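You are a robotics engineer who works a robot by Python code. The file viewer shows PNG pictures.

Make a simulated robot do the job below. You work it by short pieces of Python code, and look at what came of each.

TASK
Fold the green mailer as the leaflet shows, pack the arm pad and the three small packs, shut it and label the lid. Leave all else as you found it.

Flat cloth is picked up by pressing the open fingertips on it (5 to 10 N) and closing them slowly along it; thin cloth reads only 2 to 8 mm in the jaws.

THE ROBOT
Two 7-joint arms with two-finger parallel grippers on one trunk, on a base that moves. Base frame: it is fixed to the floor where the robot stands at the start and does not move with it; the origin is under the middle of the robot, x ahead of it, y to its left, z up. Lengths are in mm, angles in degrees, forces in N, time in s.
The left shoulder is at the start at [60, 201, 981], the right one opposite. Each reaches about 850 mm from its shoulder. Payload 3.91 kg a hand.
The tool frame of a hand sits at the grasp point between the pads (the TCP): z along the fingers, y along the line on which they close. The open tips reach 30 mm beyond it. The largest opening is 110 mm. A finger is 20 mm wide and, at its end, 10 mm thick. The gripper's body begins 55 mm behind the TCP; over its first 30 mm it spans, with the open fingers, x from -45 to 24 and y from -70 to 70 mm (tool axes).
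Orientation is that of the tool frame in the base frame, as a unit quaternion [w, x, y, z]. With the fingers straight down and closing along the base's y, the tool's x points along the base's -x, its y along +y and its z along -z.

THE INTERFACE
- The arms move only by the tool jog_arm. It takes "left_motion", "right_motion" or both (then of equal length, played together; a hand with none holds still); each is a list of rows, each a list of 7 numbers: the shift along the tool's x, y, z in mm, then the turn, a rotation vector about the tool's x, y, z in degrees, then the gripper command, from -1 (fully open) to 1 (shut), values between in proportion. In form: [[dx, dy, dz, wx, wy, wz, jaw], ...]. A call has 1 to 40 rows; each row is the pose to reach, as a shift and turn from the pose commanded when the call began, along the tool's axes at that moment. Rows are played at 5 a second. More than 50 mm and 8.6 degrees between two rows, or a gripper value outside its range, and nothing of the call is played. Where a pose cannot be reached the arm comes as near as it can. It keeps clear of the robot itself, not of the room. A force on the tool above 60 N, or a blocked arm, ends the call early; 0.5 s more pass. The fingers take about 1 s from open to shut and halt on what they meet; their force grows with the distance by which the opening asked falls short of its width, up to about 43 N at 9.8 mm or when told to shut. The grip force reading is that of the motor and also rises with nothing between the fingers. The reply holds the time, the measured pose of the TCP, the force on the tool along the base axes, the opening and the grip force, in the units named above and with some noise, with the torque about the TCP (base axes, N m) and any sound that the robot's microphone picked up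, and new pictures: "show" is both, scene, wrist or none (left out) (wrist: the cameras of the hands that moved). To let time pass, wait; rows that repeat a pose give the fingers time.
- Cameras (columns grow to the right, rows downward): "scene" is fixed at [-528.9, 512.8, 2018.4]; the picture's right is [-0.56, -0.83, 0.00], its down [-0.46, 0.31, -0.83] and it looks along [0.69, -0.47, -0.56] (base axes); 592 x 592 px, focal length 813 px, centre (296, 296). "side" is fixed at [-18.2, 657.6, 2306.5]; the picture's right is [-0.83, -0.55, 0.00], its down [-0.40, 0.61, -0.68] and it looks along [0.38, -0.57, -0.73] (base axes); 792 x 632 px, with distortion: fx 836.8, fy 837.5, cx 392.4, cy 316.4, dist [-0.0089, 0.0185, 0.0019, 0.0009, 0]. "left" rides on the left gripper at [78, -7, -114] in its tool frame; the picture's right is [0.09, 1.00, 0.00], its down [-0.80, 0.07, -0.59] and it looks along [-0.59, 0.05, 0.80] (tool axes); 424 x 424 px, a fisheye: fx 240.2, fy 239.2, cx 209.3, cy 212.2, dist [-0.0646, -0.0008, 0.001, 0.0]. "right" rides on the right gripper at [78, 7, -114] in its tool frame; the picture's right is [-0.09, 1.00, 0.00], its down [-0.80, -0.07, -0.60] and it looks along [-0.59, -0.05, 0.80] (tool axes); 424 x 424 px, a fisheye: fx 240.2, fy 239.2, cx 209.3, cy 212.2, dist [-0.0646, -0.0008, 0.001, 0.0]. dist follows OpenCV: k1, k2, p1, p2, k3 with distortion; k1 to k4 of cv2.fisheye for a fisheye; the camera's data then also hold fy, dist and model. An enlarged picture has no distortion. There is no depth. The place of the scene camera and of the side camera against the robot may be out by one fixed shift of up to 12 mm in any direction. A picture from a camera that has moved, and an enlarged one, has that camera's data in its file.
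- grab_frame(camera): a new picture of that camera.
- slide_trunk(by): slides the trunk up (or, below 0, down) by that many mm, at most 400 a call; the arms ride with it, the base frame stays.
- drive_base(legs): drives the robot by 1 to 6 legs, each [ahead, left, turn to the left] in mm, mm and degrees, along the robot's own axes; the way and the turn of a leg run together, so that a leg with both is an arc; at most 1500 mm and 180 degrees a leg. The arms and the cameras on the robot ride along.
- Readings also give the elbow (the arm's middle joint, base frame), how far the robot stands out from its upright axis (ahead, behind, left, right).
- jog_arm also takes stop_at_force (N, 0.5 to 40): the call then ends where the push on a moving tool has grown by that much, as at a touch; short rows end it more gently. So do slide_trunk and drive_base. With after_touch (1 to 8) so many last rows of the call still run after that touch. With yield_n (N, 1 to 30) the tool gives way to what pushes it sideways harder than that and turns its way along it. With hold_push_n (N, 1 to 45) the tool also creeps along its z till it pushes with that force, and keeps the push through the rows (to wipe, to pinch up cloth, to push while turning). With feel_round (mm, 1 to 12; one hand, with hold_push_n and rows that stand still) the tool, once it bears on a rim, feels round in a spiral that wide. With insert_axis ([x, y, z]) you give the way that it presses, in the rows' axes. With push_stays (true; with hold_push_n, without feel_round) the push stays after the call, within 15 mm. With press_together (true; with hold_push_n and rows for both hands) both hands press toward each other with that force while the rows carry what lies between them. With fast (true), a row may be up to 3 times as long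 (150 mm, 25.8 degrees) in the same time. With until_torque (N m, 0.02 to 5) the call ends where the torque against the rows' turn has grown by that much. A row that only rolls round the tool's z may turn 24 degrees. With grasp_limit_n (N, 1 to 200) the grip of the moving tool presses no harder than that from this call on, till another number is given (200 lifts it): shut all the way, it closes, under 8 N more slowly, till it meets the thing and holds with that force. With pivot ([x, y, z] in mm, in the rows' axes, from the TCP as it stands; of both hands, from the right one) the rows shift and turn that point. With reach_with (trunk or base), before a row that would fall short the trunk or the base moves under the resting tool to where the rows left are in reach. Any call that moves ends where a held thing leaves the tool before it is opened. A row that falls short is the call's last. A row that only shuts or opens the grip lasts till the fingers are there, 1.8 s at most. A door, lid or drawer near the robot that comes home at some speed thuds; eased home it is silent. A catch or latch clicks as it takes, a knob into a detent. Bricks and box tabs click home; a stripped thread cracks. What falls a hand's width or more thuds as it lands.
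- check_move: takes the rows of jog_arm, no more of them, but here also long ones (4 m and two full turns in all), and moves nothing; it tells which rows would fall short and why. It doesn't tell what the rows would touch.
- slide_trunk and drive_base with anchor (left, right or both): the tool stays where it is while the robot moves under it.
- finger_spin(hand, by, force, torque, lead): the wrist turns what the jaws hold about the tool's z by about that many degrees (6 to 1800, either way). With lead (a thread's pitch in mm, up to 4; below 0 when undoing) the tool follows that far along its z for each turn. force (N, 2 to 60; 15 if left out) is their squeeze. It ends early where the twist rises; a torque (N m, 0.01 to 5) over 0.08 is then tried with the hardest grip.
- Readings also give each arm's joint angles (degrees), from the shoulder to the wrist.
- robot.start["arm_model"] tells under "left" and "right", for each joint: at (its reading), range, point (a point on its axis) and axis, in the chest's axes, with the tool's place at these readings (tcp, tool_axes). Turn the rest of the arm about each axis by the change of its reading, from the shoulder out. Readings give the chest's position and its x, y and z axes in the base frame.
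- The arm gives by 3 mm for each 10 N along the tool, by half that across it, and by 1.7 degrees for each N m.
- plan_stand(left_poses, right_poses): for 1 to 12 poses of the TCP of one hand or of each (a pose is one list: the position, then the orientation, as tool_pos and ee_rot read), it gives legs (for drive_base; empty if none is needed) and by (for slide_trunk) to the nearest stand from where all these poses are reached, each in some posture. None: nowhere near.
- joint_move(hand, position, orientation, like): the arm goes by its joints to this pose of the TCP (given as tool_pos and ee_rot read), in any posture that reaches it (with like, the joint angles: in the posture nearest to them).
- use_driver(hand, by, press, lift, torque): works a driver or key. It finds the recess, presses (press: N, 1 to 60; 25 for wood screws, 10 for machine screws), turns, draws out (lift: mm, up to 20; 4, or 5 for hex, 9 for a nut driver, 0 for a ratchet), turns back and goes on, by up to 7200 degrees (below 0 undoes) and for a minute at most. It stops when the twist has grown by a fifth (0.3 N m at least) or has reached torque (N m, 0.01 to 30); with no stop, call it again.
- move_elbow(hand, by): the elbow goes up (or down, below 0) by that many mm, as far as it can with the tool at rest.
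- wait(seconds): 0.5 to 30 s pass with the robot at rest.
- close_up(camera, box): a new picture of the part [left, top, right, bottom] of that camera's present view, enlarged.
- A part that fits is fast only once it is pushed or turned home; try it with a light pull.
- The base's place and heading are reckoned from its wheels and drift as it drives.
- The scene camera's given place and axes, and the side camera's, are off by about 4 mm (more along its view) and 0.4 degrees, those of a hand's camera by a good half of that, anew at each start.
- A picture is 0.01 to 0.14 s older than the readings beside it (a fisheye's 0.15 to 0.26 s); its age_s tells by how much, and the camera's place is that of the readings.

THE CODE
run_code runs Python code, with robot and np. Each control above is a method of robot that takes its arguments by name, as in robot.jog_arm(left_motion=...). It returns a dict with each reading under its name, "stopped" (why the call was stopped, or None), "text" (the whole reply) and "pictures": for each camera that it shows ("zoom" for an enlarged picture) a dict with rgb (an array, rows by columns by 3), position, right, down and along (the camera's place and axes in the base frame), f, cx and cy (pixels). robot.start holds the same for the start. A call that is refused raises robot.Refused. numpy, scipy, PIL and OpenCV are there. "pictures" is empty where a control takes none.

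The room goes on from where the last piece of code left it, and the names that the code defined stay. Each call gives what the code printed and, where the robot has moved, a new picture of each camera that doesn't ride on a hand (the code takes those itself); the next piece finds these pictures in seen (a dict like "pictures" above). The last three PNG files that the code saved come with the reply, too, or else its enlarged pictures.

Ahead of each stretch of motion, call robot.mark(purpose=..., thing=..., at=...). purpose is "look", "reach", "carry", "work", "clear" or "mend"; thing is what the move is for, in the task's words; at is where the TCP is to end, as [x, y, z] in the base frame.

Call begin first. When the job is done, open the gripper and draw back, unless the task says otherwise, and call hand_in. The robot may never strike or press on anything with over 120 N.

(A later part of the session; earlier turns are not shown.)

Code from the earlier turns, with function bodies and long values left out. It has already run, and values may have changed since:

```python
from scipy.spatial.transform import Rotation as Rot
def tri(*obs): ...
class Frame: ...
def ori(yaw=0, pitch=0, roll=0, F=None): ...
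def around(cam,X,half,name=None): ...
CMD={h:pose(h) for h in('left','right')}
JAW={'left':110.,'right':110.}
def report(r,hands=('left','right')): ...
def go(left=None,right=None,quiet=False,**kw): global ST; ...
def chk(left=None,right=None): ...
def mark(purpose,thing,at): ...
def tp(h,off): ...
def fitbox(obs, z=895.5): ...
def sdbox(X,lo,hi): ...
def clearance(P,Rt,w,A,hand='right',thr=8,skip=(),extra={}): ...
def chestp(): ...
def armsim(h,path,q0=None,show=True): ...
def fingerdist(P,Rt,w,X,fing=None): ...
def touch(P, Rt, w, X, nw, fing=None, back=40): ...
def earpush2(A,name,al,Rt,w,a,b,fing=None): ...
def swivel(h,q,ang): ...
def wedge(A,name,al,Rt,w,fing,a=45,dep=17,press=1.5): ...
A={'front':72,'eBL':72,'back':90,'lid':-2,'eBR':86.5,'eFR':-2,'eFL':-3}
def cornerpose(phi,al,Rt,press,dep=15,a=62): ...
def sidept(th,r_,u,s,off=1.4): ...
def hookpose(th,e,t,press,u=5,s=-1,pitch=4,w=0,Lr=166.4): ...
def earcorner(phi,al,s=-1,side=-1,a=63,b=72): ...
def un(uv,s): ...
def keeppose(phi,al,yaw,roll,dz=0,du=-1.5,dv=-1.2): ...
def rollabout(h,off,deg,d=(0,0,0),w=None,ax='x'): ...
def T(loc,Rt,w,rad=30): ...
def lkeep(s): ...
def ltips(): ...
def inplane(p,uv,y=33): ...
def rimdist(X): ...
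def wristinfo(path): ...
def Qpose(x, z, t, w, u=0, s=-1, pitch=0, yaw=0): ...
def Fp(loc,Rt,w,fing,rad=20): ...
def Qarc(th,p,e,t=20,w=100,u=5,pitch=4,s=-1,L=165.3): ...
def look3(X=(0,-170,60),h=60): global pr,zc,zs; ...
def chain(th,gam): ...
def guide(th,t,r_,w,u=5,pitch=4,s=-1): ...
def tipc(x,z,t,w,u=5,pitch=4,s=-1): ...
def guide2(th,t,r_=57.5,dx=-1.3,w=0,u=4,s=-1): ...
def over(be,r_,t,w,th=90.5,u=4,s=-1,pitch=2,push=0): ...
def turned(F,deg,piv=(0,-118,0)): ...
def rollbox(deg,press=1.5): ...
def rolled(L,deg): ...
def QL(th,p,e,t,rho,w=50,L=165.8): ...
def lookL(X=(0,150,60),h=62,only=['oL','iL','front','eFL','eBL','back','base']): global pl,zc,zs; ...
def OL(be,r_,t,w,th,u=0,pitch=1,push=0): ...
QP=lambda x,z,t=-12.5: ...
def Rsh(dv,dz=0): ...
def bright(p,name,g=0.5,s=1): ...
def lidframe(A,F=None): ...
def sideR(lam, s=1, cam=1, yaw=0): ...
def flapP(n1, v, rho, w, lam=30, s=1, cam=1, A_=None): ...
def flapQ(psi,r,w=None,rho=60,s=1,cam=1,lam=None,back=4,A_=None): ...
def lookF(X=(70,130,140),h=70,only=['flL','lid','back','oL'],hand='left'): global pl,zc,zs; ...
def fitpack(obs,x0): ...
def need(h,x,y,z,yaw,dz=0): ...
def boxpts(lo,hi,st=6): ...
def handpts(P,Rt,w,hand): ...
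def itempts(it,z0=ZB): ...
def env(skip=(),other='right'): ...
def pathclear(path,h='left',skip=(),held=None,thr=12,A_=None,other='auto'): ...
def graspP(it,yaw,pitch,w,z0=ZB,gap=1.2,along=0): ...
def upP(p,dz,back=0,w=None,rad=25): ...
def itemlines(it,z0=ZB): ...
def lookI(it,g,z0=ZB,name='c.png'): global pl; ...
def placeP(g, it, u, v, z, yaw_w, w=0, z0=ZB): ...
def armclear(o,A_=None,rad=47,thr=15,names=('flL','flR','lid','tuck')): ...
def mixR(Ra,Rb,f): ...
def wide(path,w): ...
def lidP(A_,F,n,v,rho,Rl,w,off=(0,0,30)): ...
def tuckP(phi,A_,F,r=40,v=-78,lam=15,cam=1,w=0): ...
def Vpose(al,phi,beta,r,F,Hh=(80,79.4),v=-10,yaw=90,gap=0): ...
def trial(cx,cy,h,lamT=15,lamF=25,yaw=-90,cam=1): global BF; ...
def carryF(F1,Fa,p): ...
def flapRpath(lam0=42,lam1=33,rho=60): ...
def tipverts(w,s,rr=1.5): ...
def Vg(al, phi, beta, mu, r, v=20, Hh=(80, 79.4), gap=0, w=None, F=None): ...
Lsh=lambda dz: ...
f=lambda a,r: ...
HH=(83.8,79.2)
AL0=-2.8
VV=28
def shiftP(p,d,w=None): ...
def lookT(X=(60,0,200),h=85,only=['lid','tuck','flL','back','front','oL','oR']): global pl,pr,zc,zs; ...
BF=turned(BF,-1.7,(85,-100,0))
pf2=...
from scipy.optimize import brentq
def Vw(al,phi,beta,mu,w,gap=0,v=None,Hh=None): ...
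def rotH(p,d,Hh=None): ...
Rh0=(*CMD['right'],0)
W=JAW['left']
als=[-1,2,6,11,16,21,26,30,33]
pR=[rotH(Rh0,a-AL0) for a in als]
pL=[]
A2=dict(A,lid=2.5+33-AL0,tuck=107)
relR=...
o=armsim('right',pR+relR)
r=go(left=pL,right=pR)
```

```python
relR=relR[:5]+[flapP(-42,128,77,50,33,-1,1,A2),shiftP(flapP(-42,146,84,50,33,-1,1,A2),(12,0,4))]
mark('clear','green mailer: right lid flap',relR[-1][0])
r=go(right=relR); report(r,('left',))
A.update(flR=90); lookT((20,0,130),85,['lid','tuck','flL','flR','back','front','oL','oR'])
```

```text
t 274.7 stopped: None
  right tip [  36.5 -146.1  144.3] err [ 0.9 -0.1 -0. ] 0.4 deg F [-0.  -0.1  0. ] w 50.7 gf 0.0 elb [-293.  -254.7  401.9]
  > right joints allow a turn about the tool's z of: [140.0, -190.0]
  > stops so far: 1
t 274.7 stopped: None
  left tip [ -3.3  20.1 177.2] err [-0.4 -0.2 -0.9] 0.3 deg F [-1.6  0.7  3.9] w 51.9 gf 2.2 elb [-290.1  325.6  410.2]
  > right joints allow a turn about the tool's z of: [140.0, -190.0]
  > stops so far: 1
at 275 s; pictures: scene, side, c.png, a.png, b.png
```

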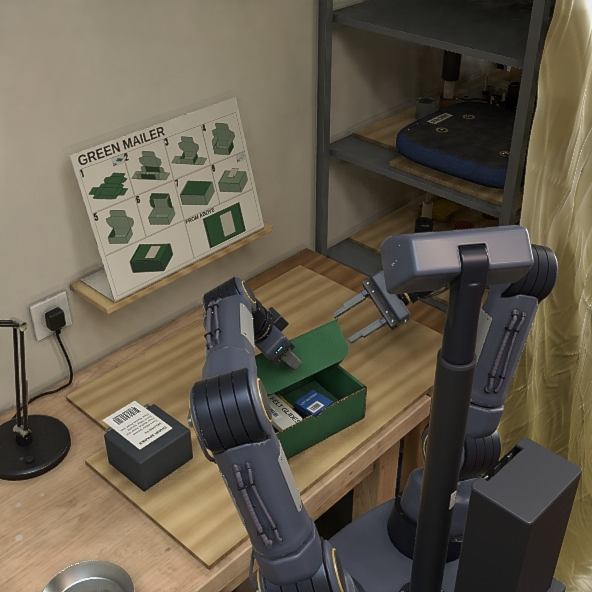

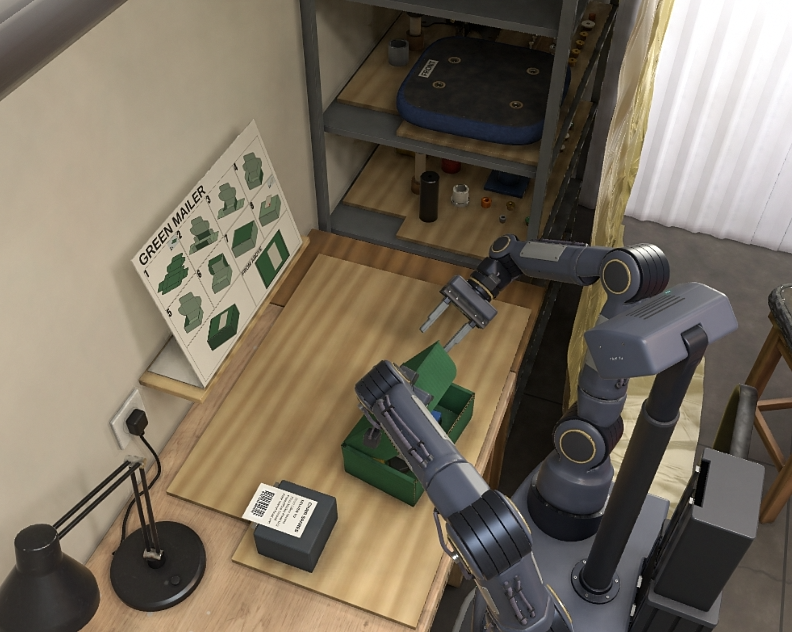

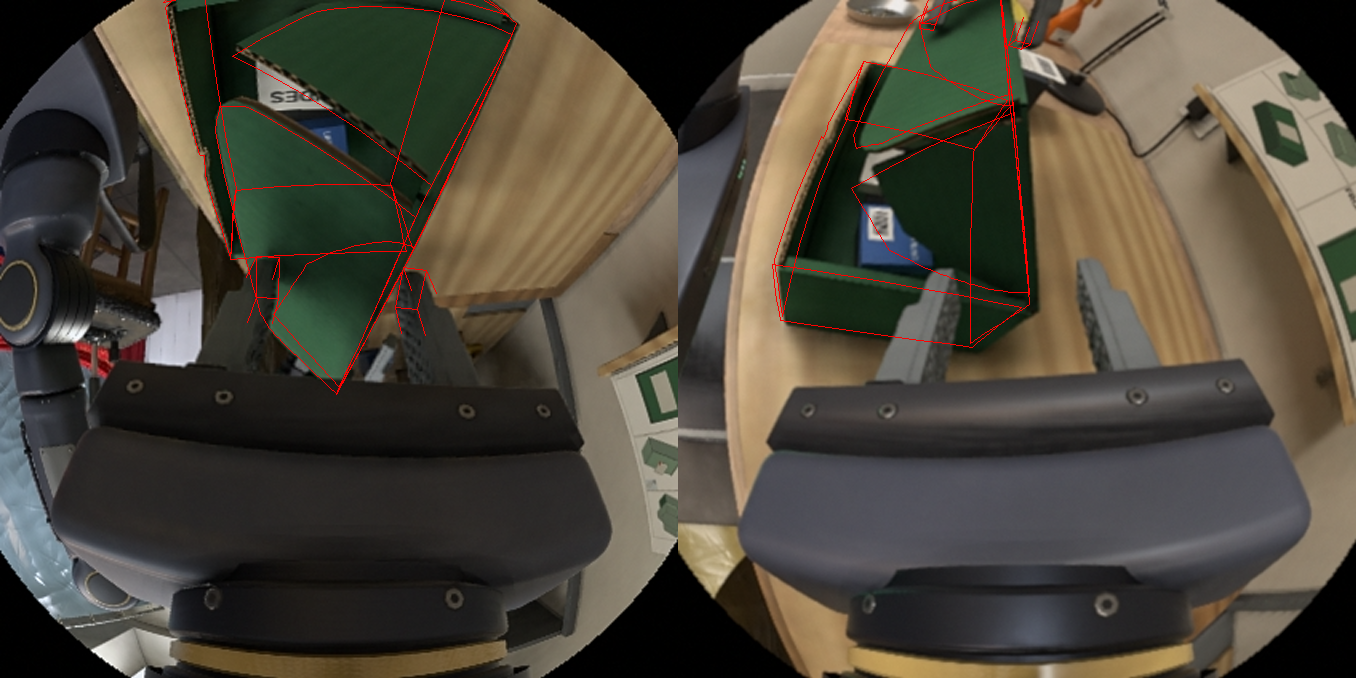

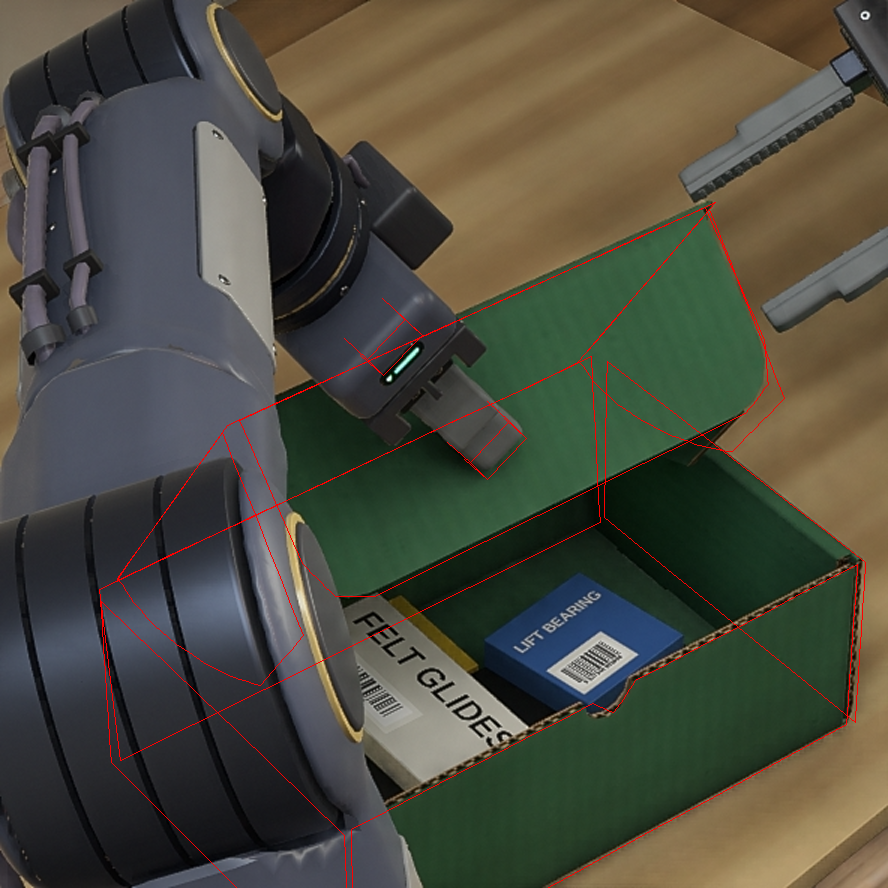

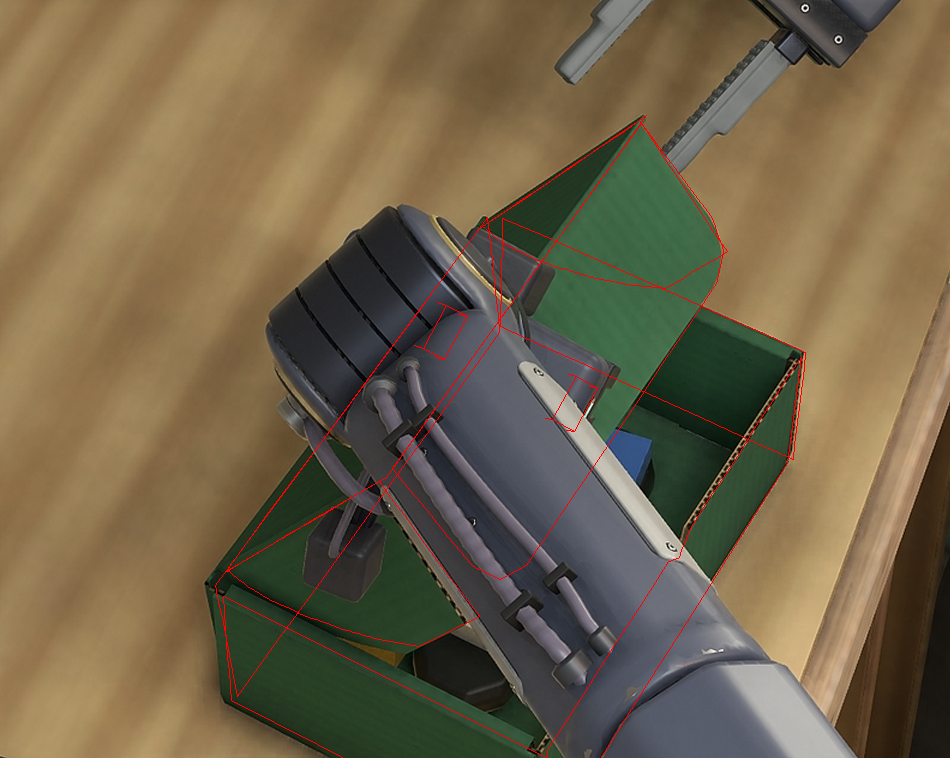

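```python
z1=around('right',BF.w((-25,-95,110)),75); bright(z1,'b.png',0.55,2)
z2=around('scene',BF.w((-10,-85,70)),40); bright(z2,'a.png',0.55,1.5)
z3=around('side',BF.w((0,110,75)),45); bright(z3,'c.png',0.6,1.2);
```

```text
at 275 s; pictures: b.png, a.png, c.png
```

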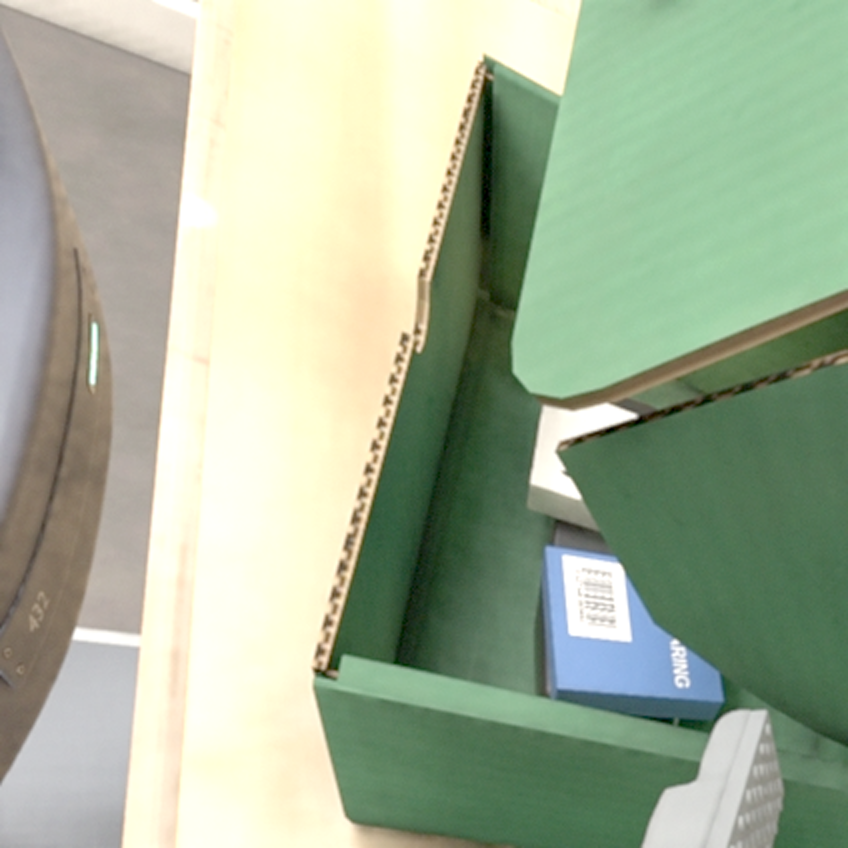

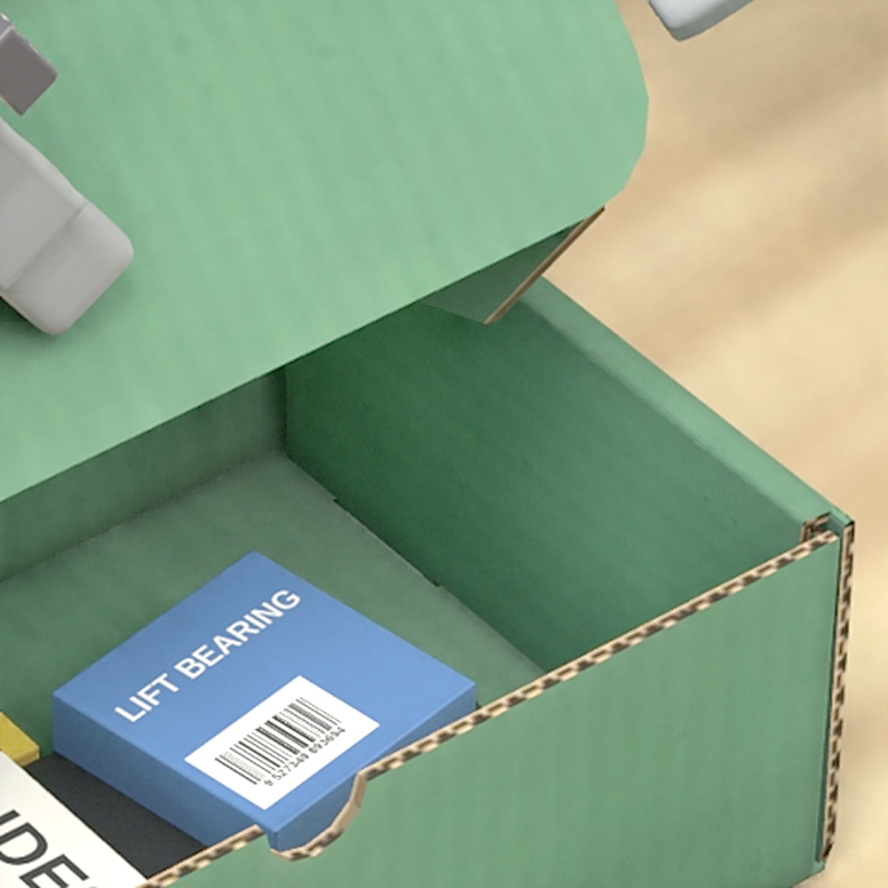

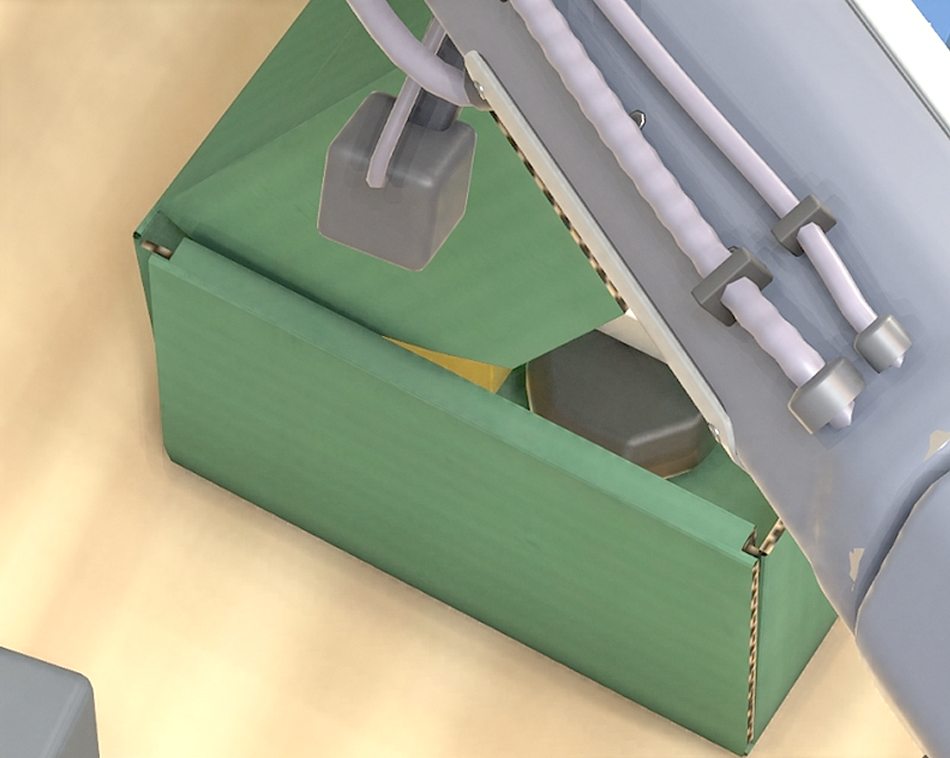

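```python
zz=around('side',BF.w((-20,-70,60)),45); bright(zz,'c.png',0.6,1.2)
BF=fitbox([(z3,(171,459),1.2,(77.7,121.7,-2)),(z3,(746,754),1.2,(-77.7,121.7,-2)),(z2,(826,868),1.5,(-77.7,-121,-2)),(z2,(853,522),1.5,(-77.7,-121.7,80.5)),(z1,(314,678),2,(-77.7,-121.7,80.5)),(z1,(348,818),2,(-77.7,-121.7,-2)),(z3,(760,558),1.2,(-77.7,121,80.5))])
for nm,a,b in[('flap rear tip',(656,623),(490,322)),('flap front tip',(559,447),(604,207)),('bearing RF',(554,695),(475,685)),('bearing RB',(724,702),(255,551)),('front wall top R',(321,665),(834,538))]:
    X,e=tri((z1,un(a,2)),(z2,un(b,1.5))); print(nm,BF.l(X),e)
print(tp('left',(0,0,30)))
```

```text
fit [484.16, -170.54, 3.54] res [-1.2 -0.   1.2 -0.1  0.2 -1.9 -0.2 -2.7 -0.4 -1.2 -0.6 -0.5 -0.1 -0.7] shift [3.7 0.6 0. ]
flap rear tip [ -8.9 -94.5  92.5] [0.8 0.8]
flap front tip [-38.3 -93.9 137.6] [1.2 1.2]
bearing RF [-25.8 -80.5  24.7] [0.4 0.4]
bearing RB [ 28.6 -70.9  26.2] [1.3 1.3]
front wall top R [ -78.  -116.8   76.4] [0.6 0.6]
[ -7.   19.6 177.2]
at 275 s; pictures: c.png
```

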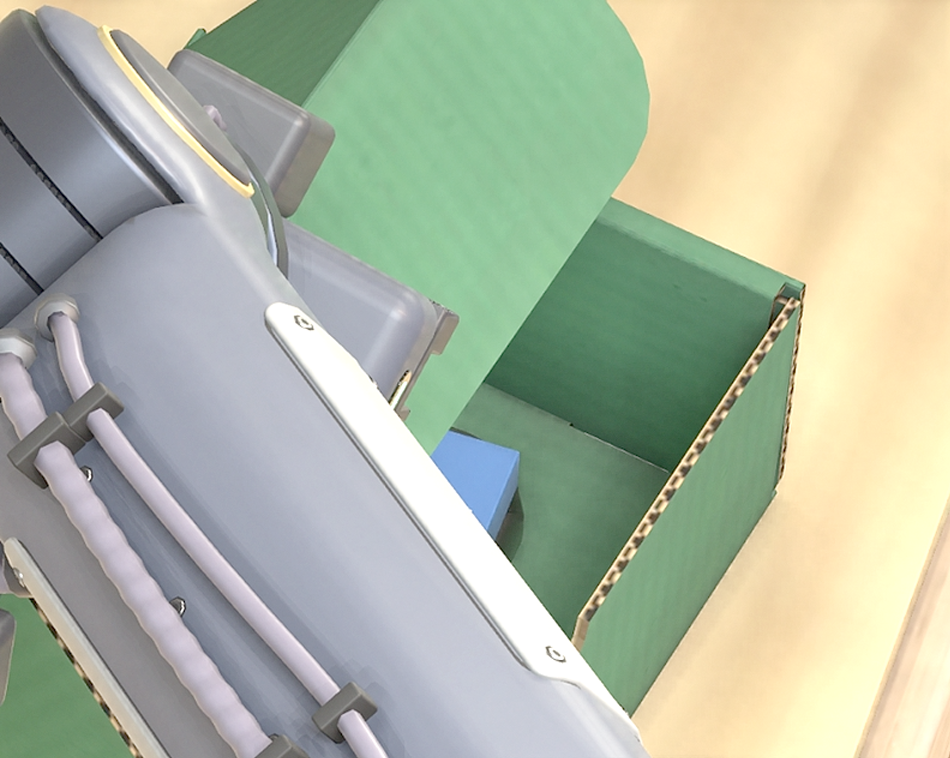

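```python
def Vs(a,phi=108): 
    return Vw(a,phi,np.interp(a,[33,67],[8,22]),np.interp(a,[33,67],[35.7,30]),W,gap=0,v=VV-0.6)
print(BF.l(CMD['left'][0]),BF.l(Vs(34.5)[0][0]))
als=[37,41,46,51,55,58]; pL=[Vs(a)[0] for a in als]
for a,p in zip(als,pL): print(a,'r %.0f'%Vs(a)[1],clearance(*p,dict(A,lid=a+5.3,tuck=108,flR=102),'left',thr=10))
c=chk(left=pL+[Vs(63)[0],Vs(67)[0]])
if 'every row' in c['text']:
    mark('work','green mailer: lid',pL[-1][0]); r=go(left=pL)
    A.update(lid=58+5.3,tuck=108,flR=102); lookT((-20,0,90),75,['lid','tuck','flL','flR','back','front','oL','oR'])
```

```text
[-10.   37.2 202.3] [ -9.3  37.  198.1]
37 r 46 ['lid:tip+ -0,fin+ 8', 'tuck:tip- -0']
41 r 45 ['lid:tip+ 1,fin+ 9', 'tuck:tip- 1']
46 r 44 ['lid:tip+ -0,fin+ 9', 'tuck:tip- 0']
51 r 42 ['lid:tip+ 0', 'tuck:tip- 0']
55 r 41 ['lid:tip+ 0', 'tuck:tip- 1']
58 r 39 ['lid:tip+ -0', 'tuck:tip- 0']
8 rows: every row is in reach
t 276.3 stopped: None
  left tip [-33.1  18.2 133.9] err [-2.7 -1.3  2.2] 0.3 deg F [-3.  -0.8  3.3] w 52.1 gf 3.6 elb [-324.6  337.1  411.2]
  > left joints allow a turn about the tool's z of: [110.0, -280.0]
  > stops so far: 1
at 276 s; pictures: scene, side, c.png, a.png, b.png
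```

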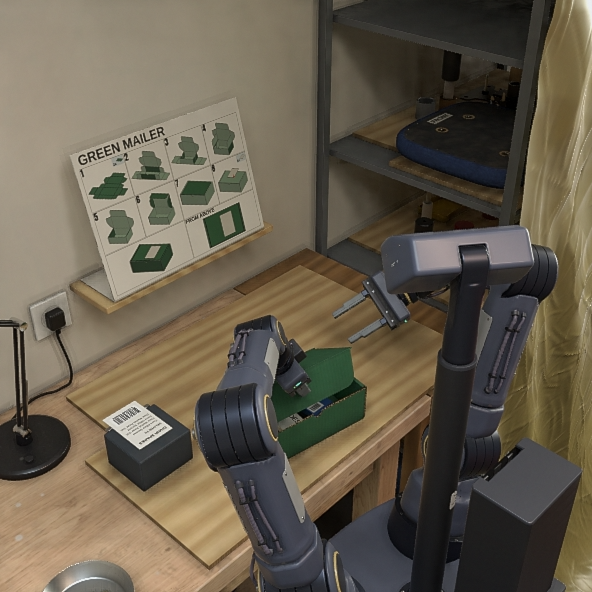

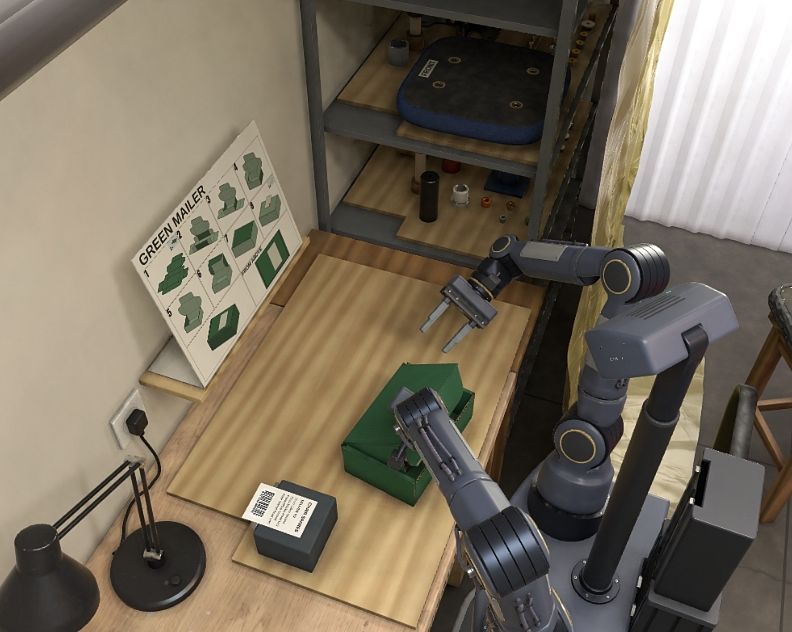

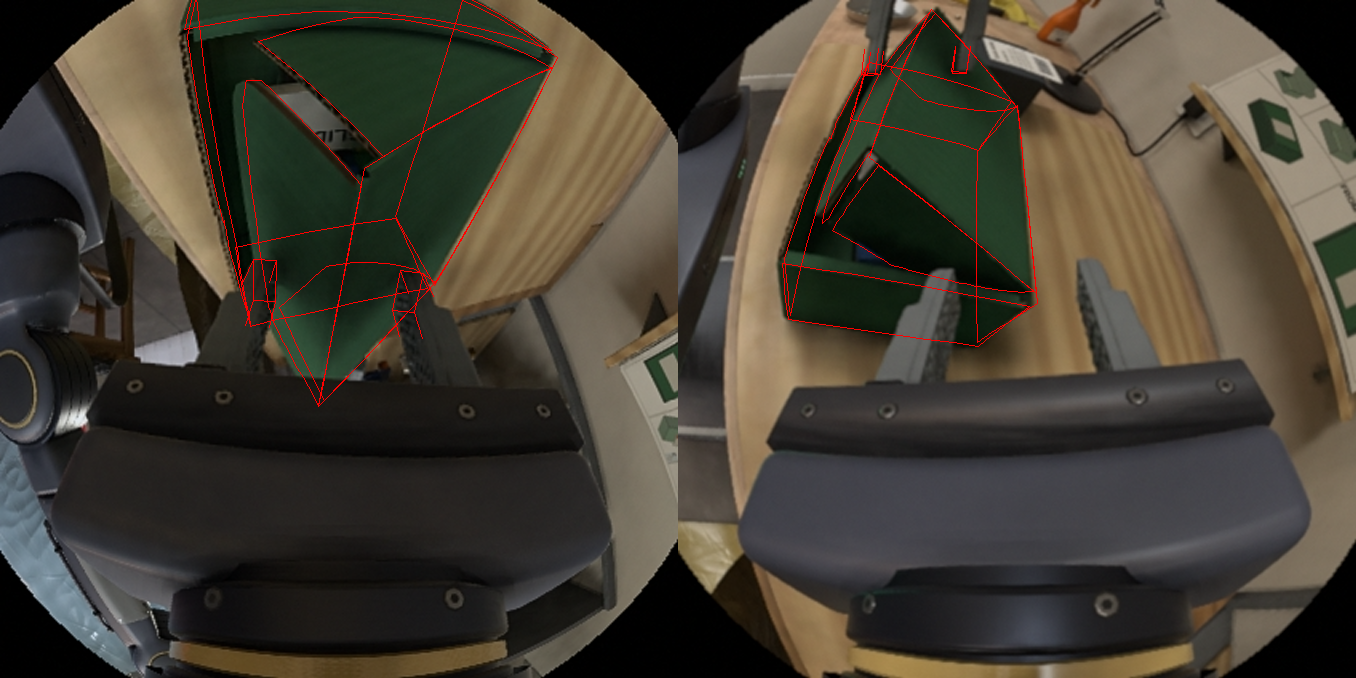

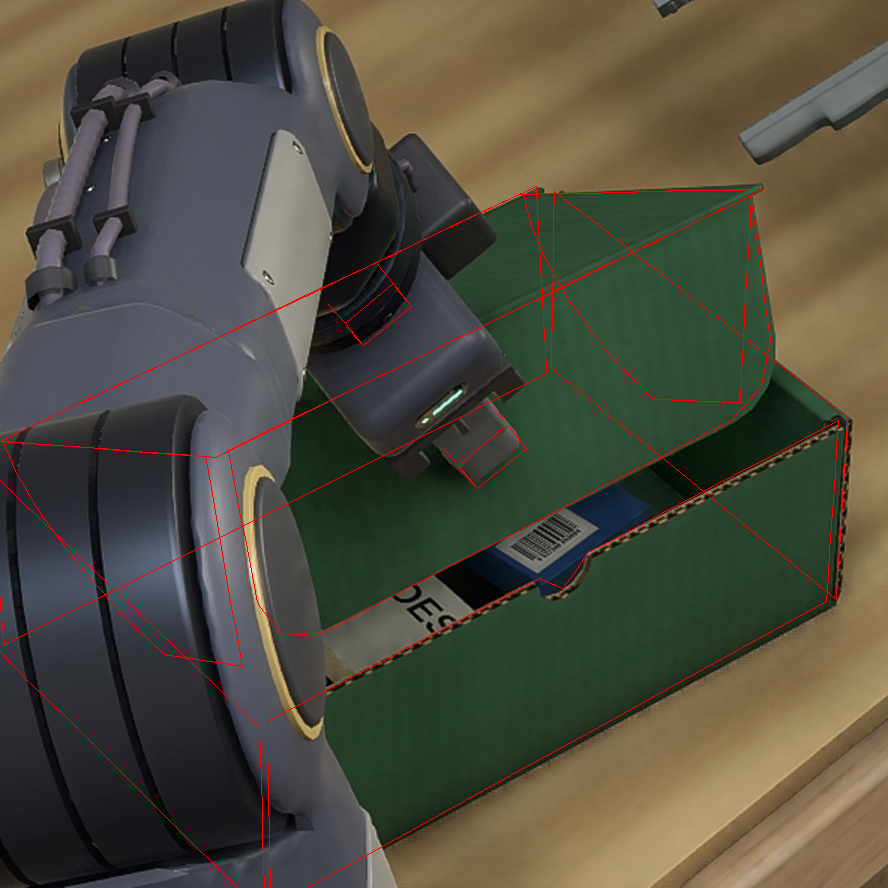

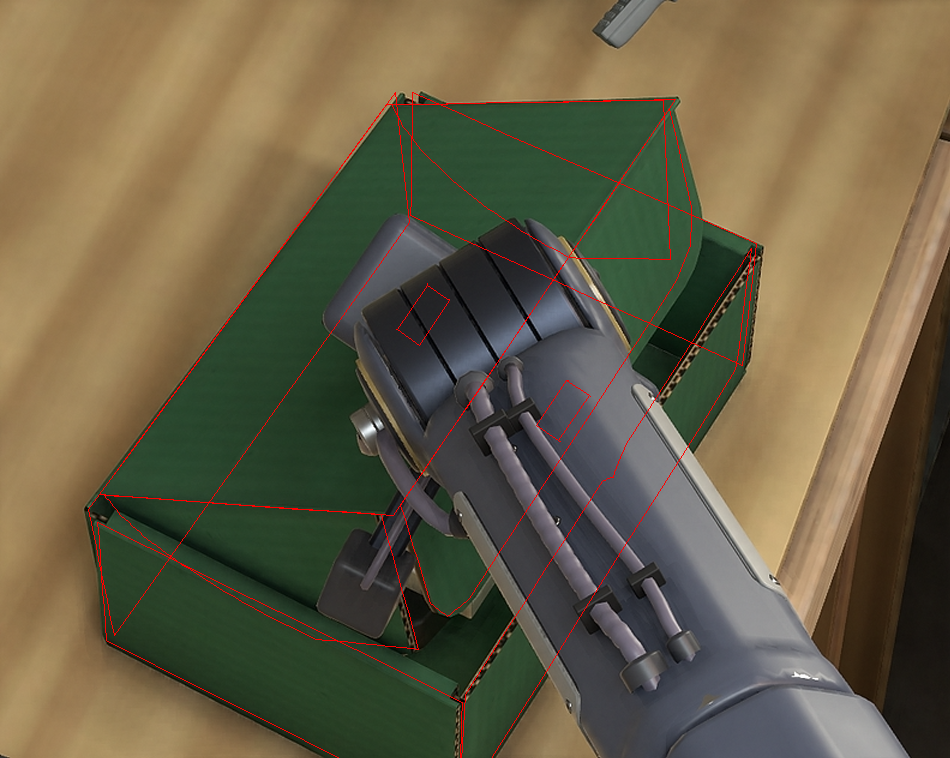

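```python
def F2P(al,beta,mu,rho,w,v=None):
    v=VV if v is None else v; a=np.radians(al); nl=np.array([np.cos(a),0,np.sin(a)]); dl=np.array([-np.sin(a),0,np.cos(a)])
    Rl=Rot.from_euler('y',-beta,degrees=True).as_matrix()@BF.R.T@ori(-90,mu,0); s2=1 if Rl[0,1]>0 else -1
    V=tipverts(w,s2)@Rl.T; c=V[np.argsort(V@nl)[:2]]; c=min(c,key=lambda x:x@dl*-1); d=(V@nl).min()
    O=np.array([HH[0],v,HH[1]])+rho*dl-c; O=O+nl*(2.9-((O-np.array([HH[0],v,HH[1]]))@nl+d))
    return (BF.w(O),BF.R@Rl,w)
p67=Vs(67)[0]
rho0=min(np.arange(80,125.),key=lambda x:np.linalg.norm(F2P(67,22,30,x,W,VV-.6)[0]-p67[0])); print(rho0,BF.l(F2P(67,22,30,rho0,W,VV-.6)[0]),BF.l(p67[0]))
seq=[(70,16),(73,10),(77,4),(81,-1),(85,-5),(88,-8)]
pL=[Vs(62)[0],Vs(65)[0],p67]+[F2P(a,b,30,rho0,W,VV-.6) for a,b in seq]
def tuckrest(al):
    a=np.radians(al); K=HH[0]-148.7*np.sin(a); return 180-al-np.degrees(np.arcsin((K+75.5)/75))
for a,p in zip([62,65,67]+[s[0] for s in seq],pL): print(a,round(tuckrest(a)),clearance(*p,dict(A,lid=a+5.3,tuck=tuckrest(a),flR=102),'left',thr=10))
c=chk(left=pL)
if 'every row' in c['text']:
    mark('work','green mailer: lid',pL[-1][0]); r=go(left=pL)
    A.update(lid=88+5.3,tuck=tuckrest(88)); lookT((-20,0,70),75,['lid','back','front','oL','oR'])
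```

```text
103.0 [-45.3  34.3 139. ] [-45.3  34.6 138.5]
62 96 ['lid:tip+ -0', 'tuck:tip- -4,fin- 5']
65 96 ['lid:tip+ 0', 'tuck:tip- -5,fin- 4']
67 96 ['lid:tip+ 1', 'tuck:tip- -5,fin- 4']
70 95 ['lid:tip+ 1', 'tuck:tip- -2,fin- 7']
73 94 ['lid:tip+ 1,tip- 9,fin- 9', 'tuck:tip- 1,fin- 8']
77 92 ['lid:tip+ 0,tip- 7,fin- 9', 'tuck:tip- 3,fin- 9']
81 89 ['lid:tip+ 0,tip- 6', 'tuck:tip- 5']
85 86 ['lid:tip+ 0,tip- 6', 'tuck:tip- 6']
88 84 ['lid:tip+ 0,tip- 8', 'tuck:tip- 9']
9 rows: every row is in reach
t 277.9 stopped: stopped in row 7 (left hand): the held thing left the tool; the commanded pose is now the measured one
  left tip [-40.9  19.4 111.3] err [0. 0. 0.] 0.0 deg F [ 0.6 -0.2  1. ] w 51.3 gf 0.0 elb [-313.1  325.5  414. ]
  > left joints allow a turn about the tool's z of: [160.0, -270.0]
  > stops so far: 1
  > stopped in row 7 (left hand): the held thing left the tool; the commanded pose is now the measured one
at 278 s; pictures: scene, side, c.png, a.png, b.png
```

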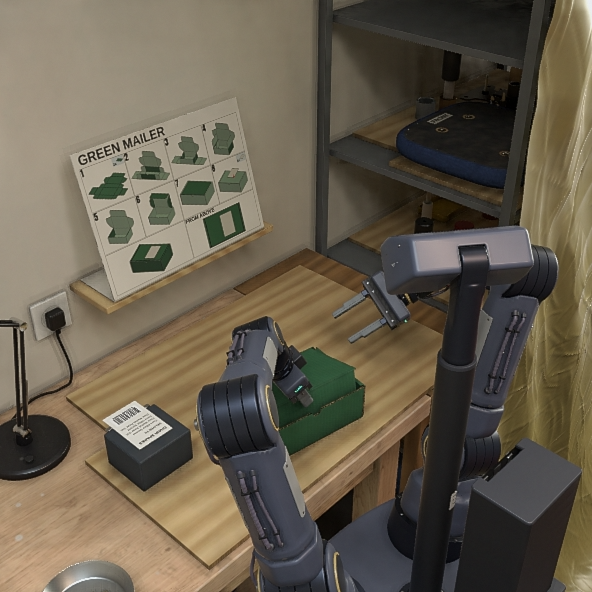

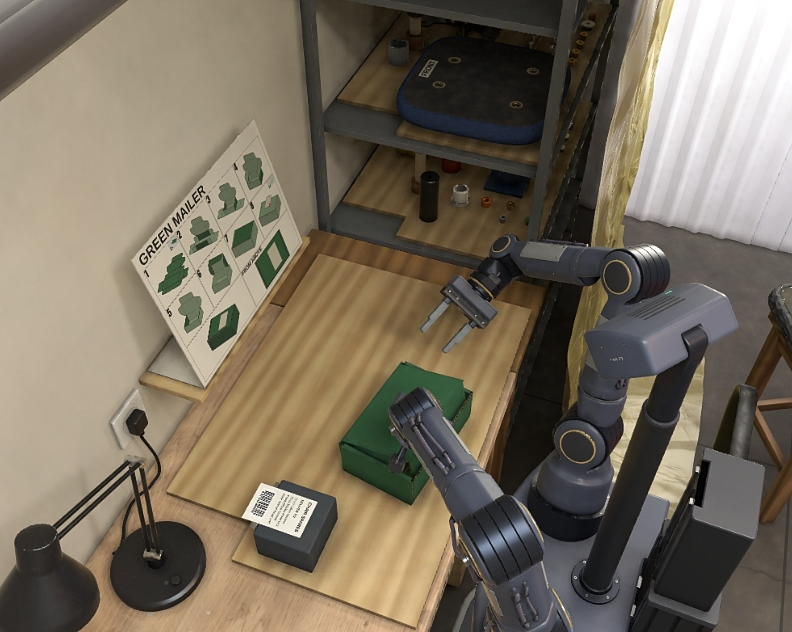

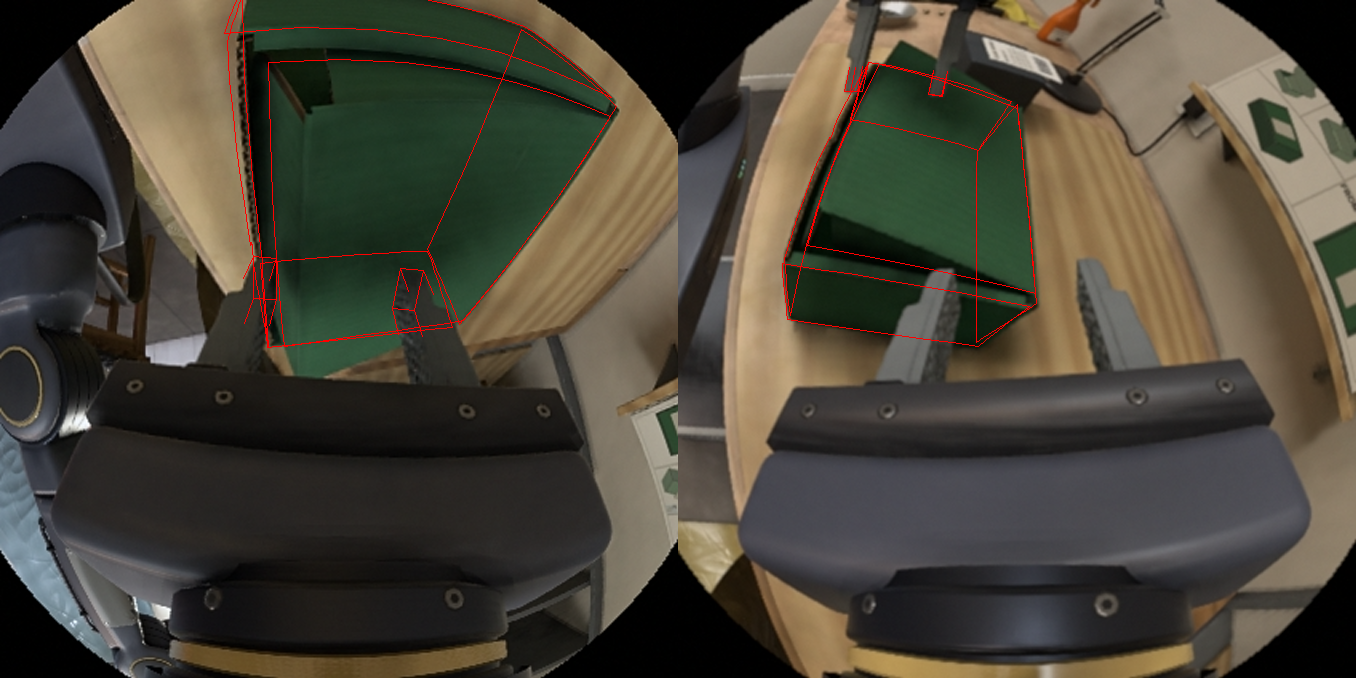

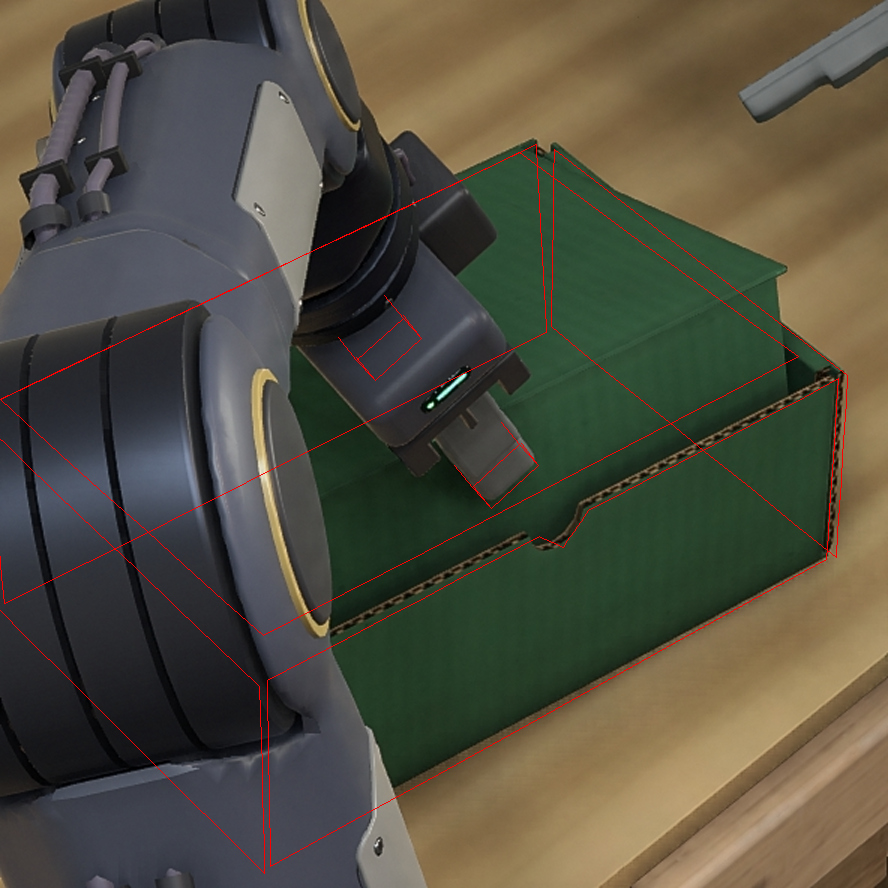

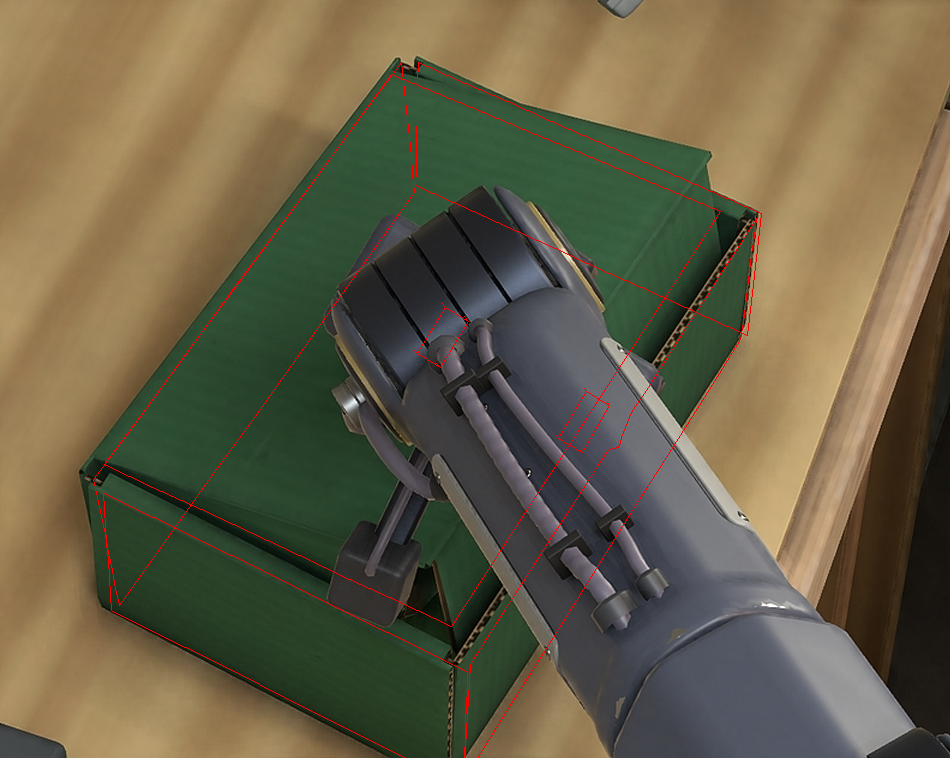

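```python
BF=turned(Frame(BF.w((3.5,0.5,0)),BF.a),-0.5,(0,0,0))
print(BF.l(CMD['left'][0]),BF.l(F2P(75,6,30,103,W,VV-.6)[0]))
seq=[(78,3),(81,-1),(84,-4),(86.5,-6),(88.5,-7.5),(90,-8),(91,-8),(92,-8),(93,-8),(94,-8)]
pL=[F2P(a,b,30,105,W,VV-.6) for a,b in seq]
mark('work','green mailer: lid',pL[-3][0]); r=go(left=pL,stop_at_force=9)
A.update(lid=90+5.3,tuck=82); lookT((-20,0,70),75,['lid','back','front','oL','oR'])
```

```text
[-50.   33.5 136.7] [-44.3  34.3 134.7]
Traceback (most recent call last):
  File "code197", line 5, in <module>
    mark('work','green mailer: lid',pL[-3][0]); r=go(left=pL,stop_at_force=9)
                                                  ~~^^^^^^^^^^^^^^^^^^^^^^^^^
  File "code14", line 56, in go
    r=robot.jog_arm(**{h+'_motion':torows(h,p) for h,p in ps.items()},**kw); ST=r
Refused: row 1 steps farther than a row can; nothing moved
at 278 s; pictures: scene, side
```

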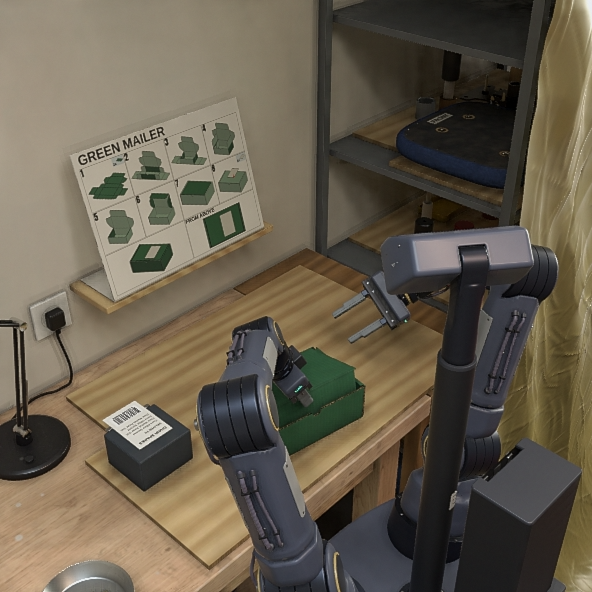

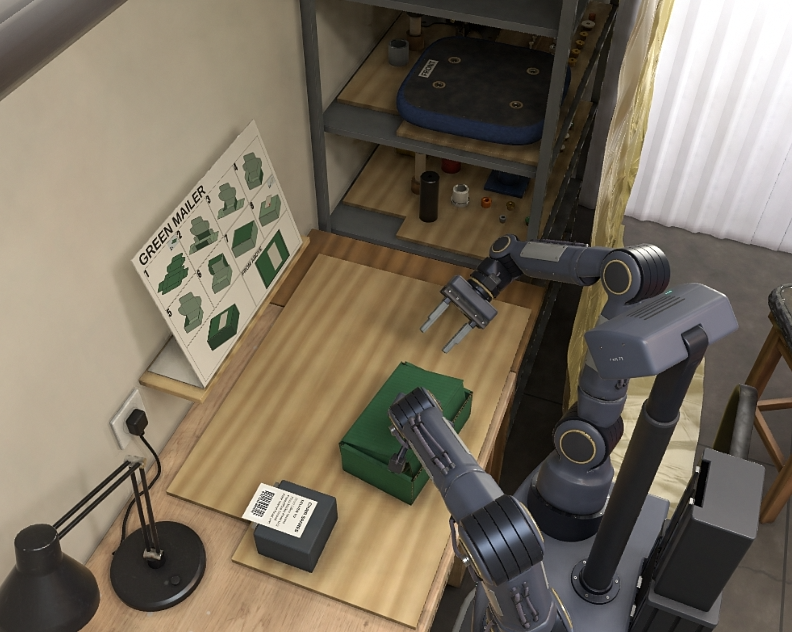

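```python
Rl=BF.R.T@CMD['left'][1]; print('beta now',np.degrees(np.arcsin(abs(Rl[2,1]))))
seq=[(75.5,7),(78.5,2),(81.5,-2),(84,-5),(86.5,-7),(88.5,-8),(90,-8),(91,-8),(92,-8),(93,-8),(94,-8)]
pL=[F2P(a,b,30,106,W,VV-.6) for a,b in seq]
r=go(left=pL,stop_at_force=9)
A.update(lid=90+5.3,tuck=82); lookT((-20,0,70),75,['lid','back','front','oL','oR'])
```

```text
beta now 11.651101744110182
t 280.4 stopped: None
  left tip [-46.7  19.   86.4] err [ 1.1 -0.3  3.7] 0.5 deg F [-0.1  2.7  6.5] w 51.2 gf 0.0 elb [-260.5  299.3  404.1]
  > left joints allow a turn about the tool's z of: [170.0, -280.0]
  > stops so far: 1
at 280 s; pictures: scene, side, c.png, a.png, b.png
```

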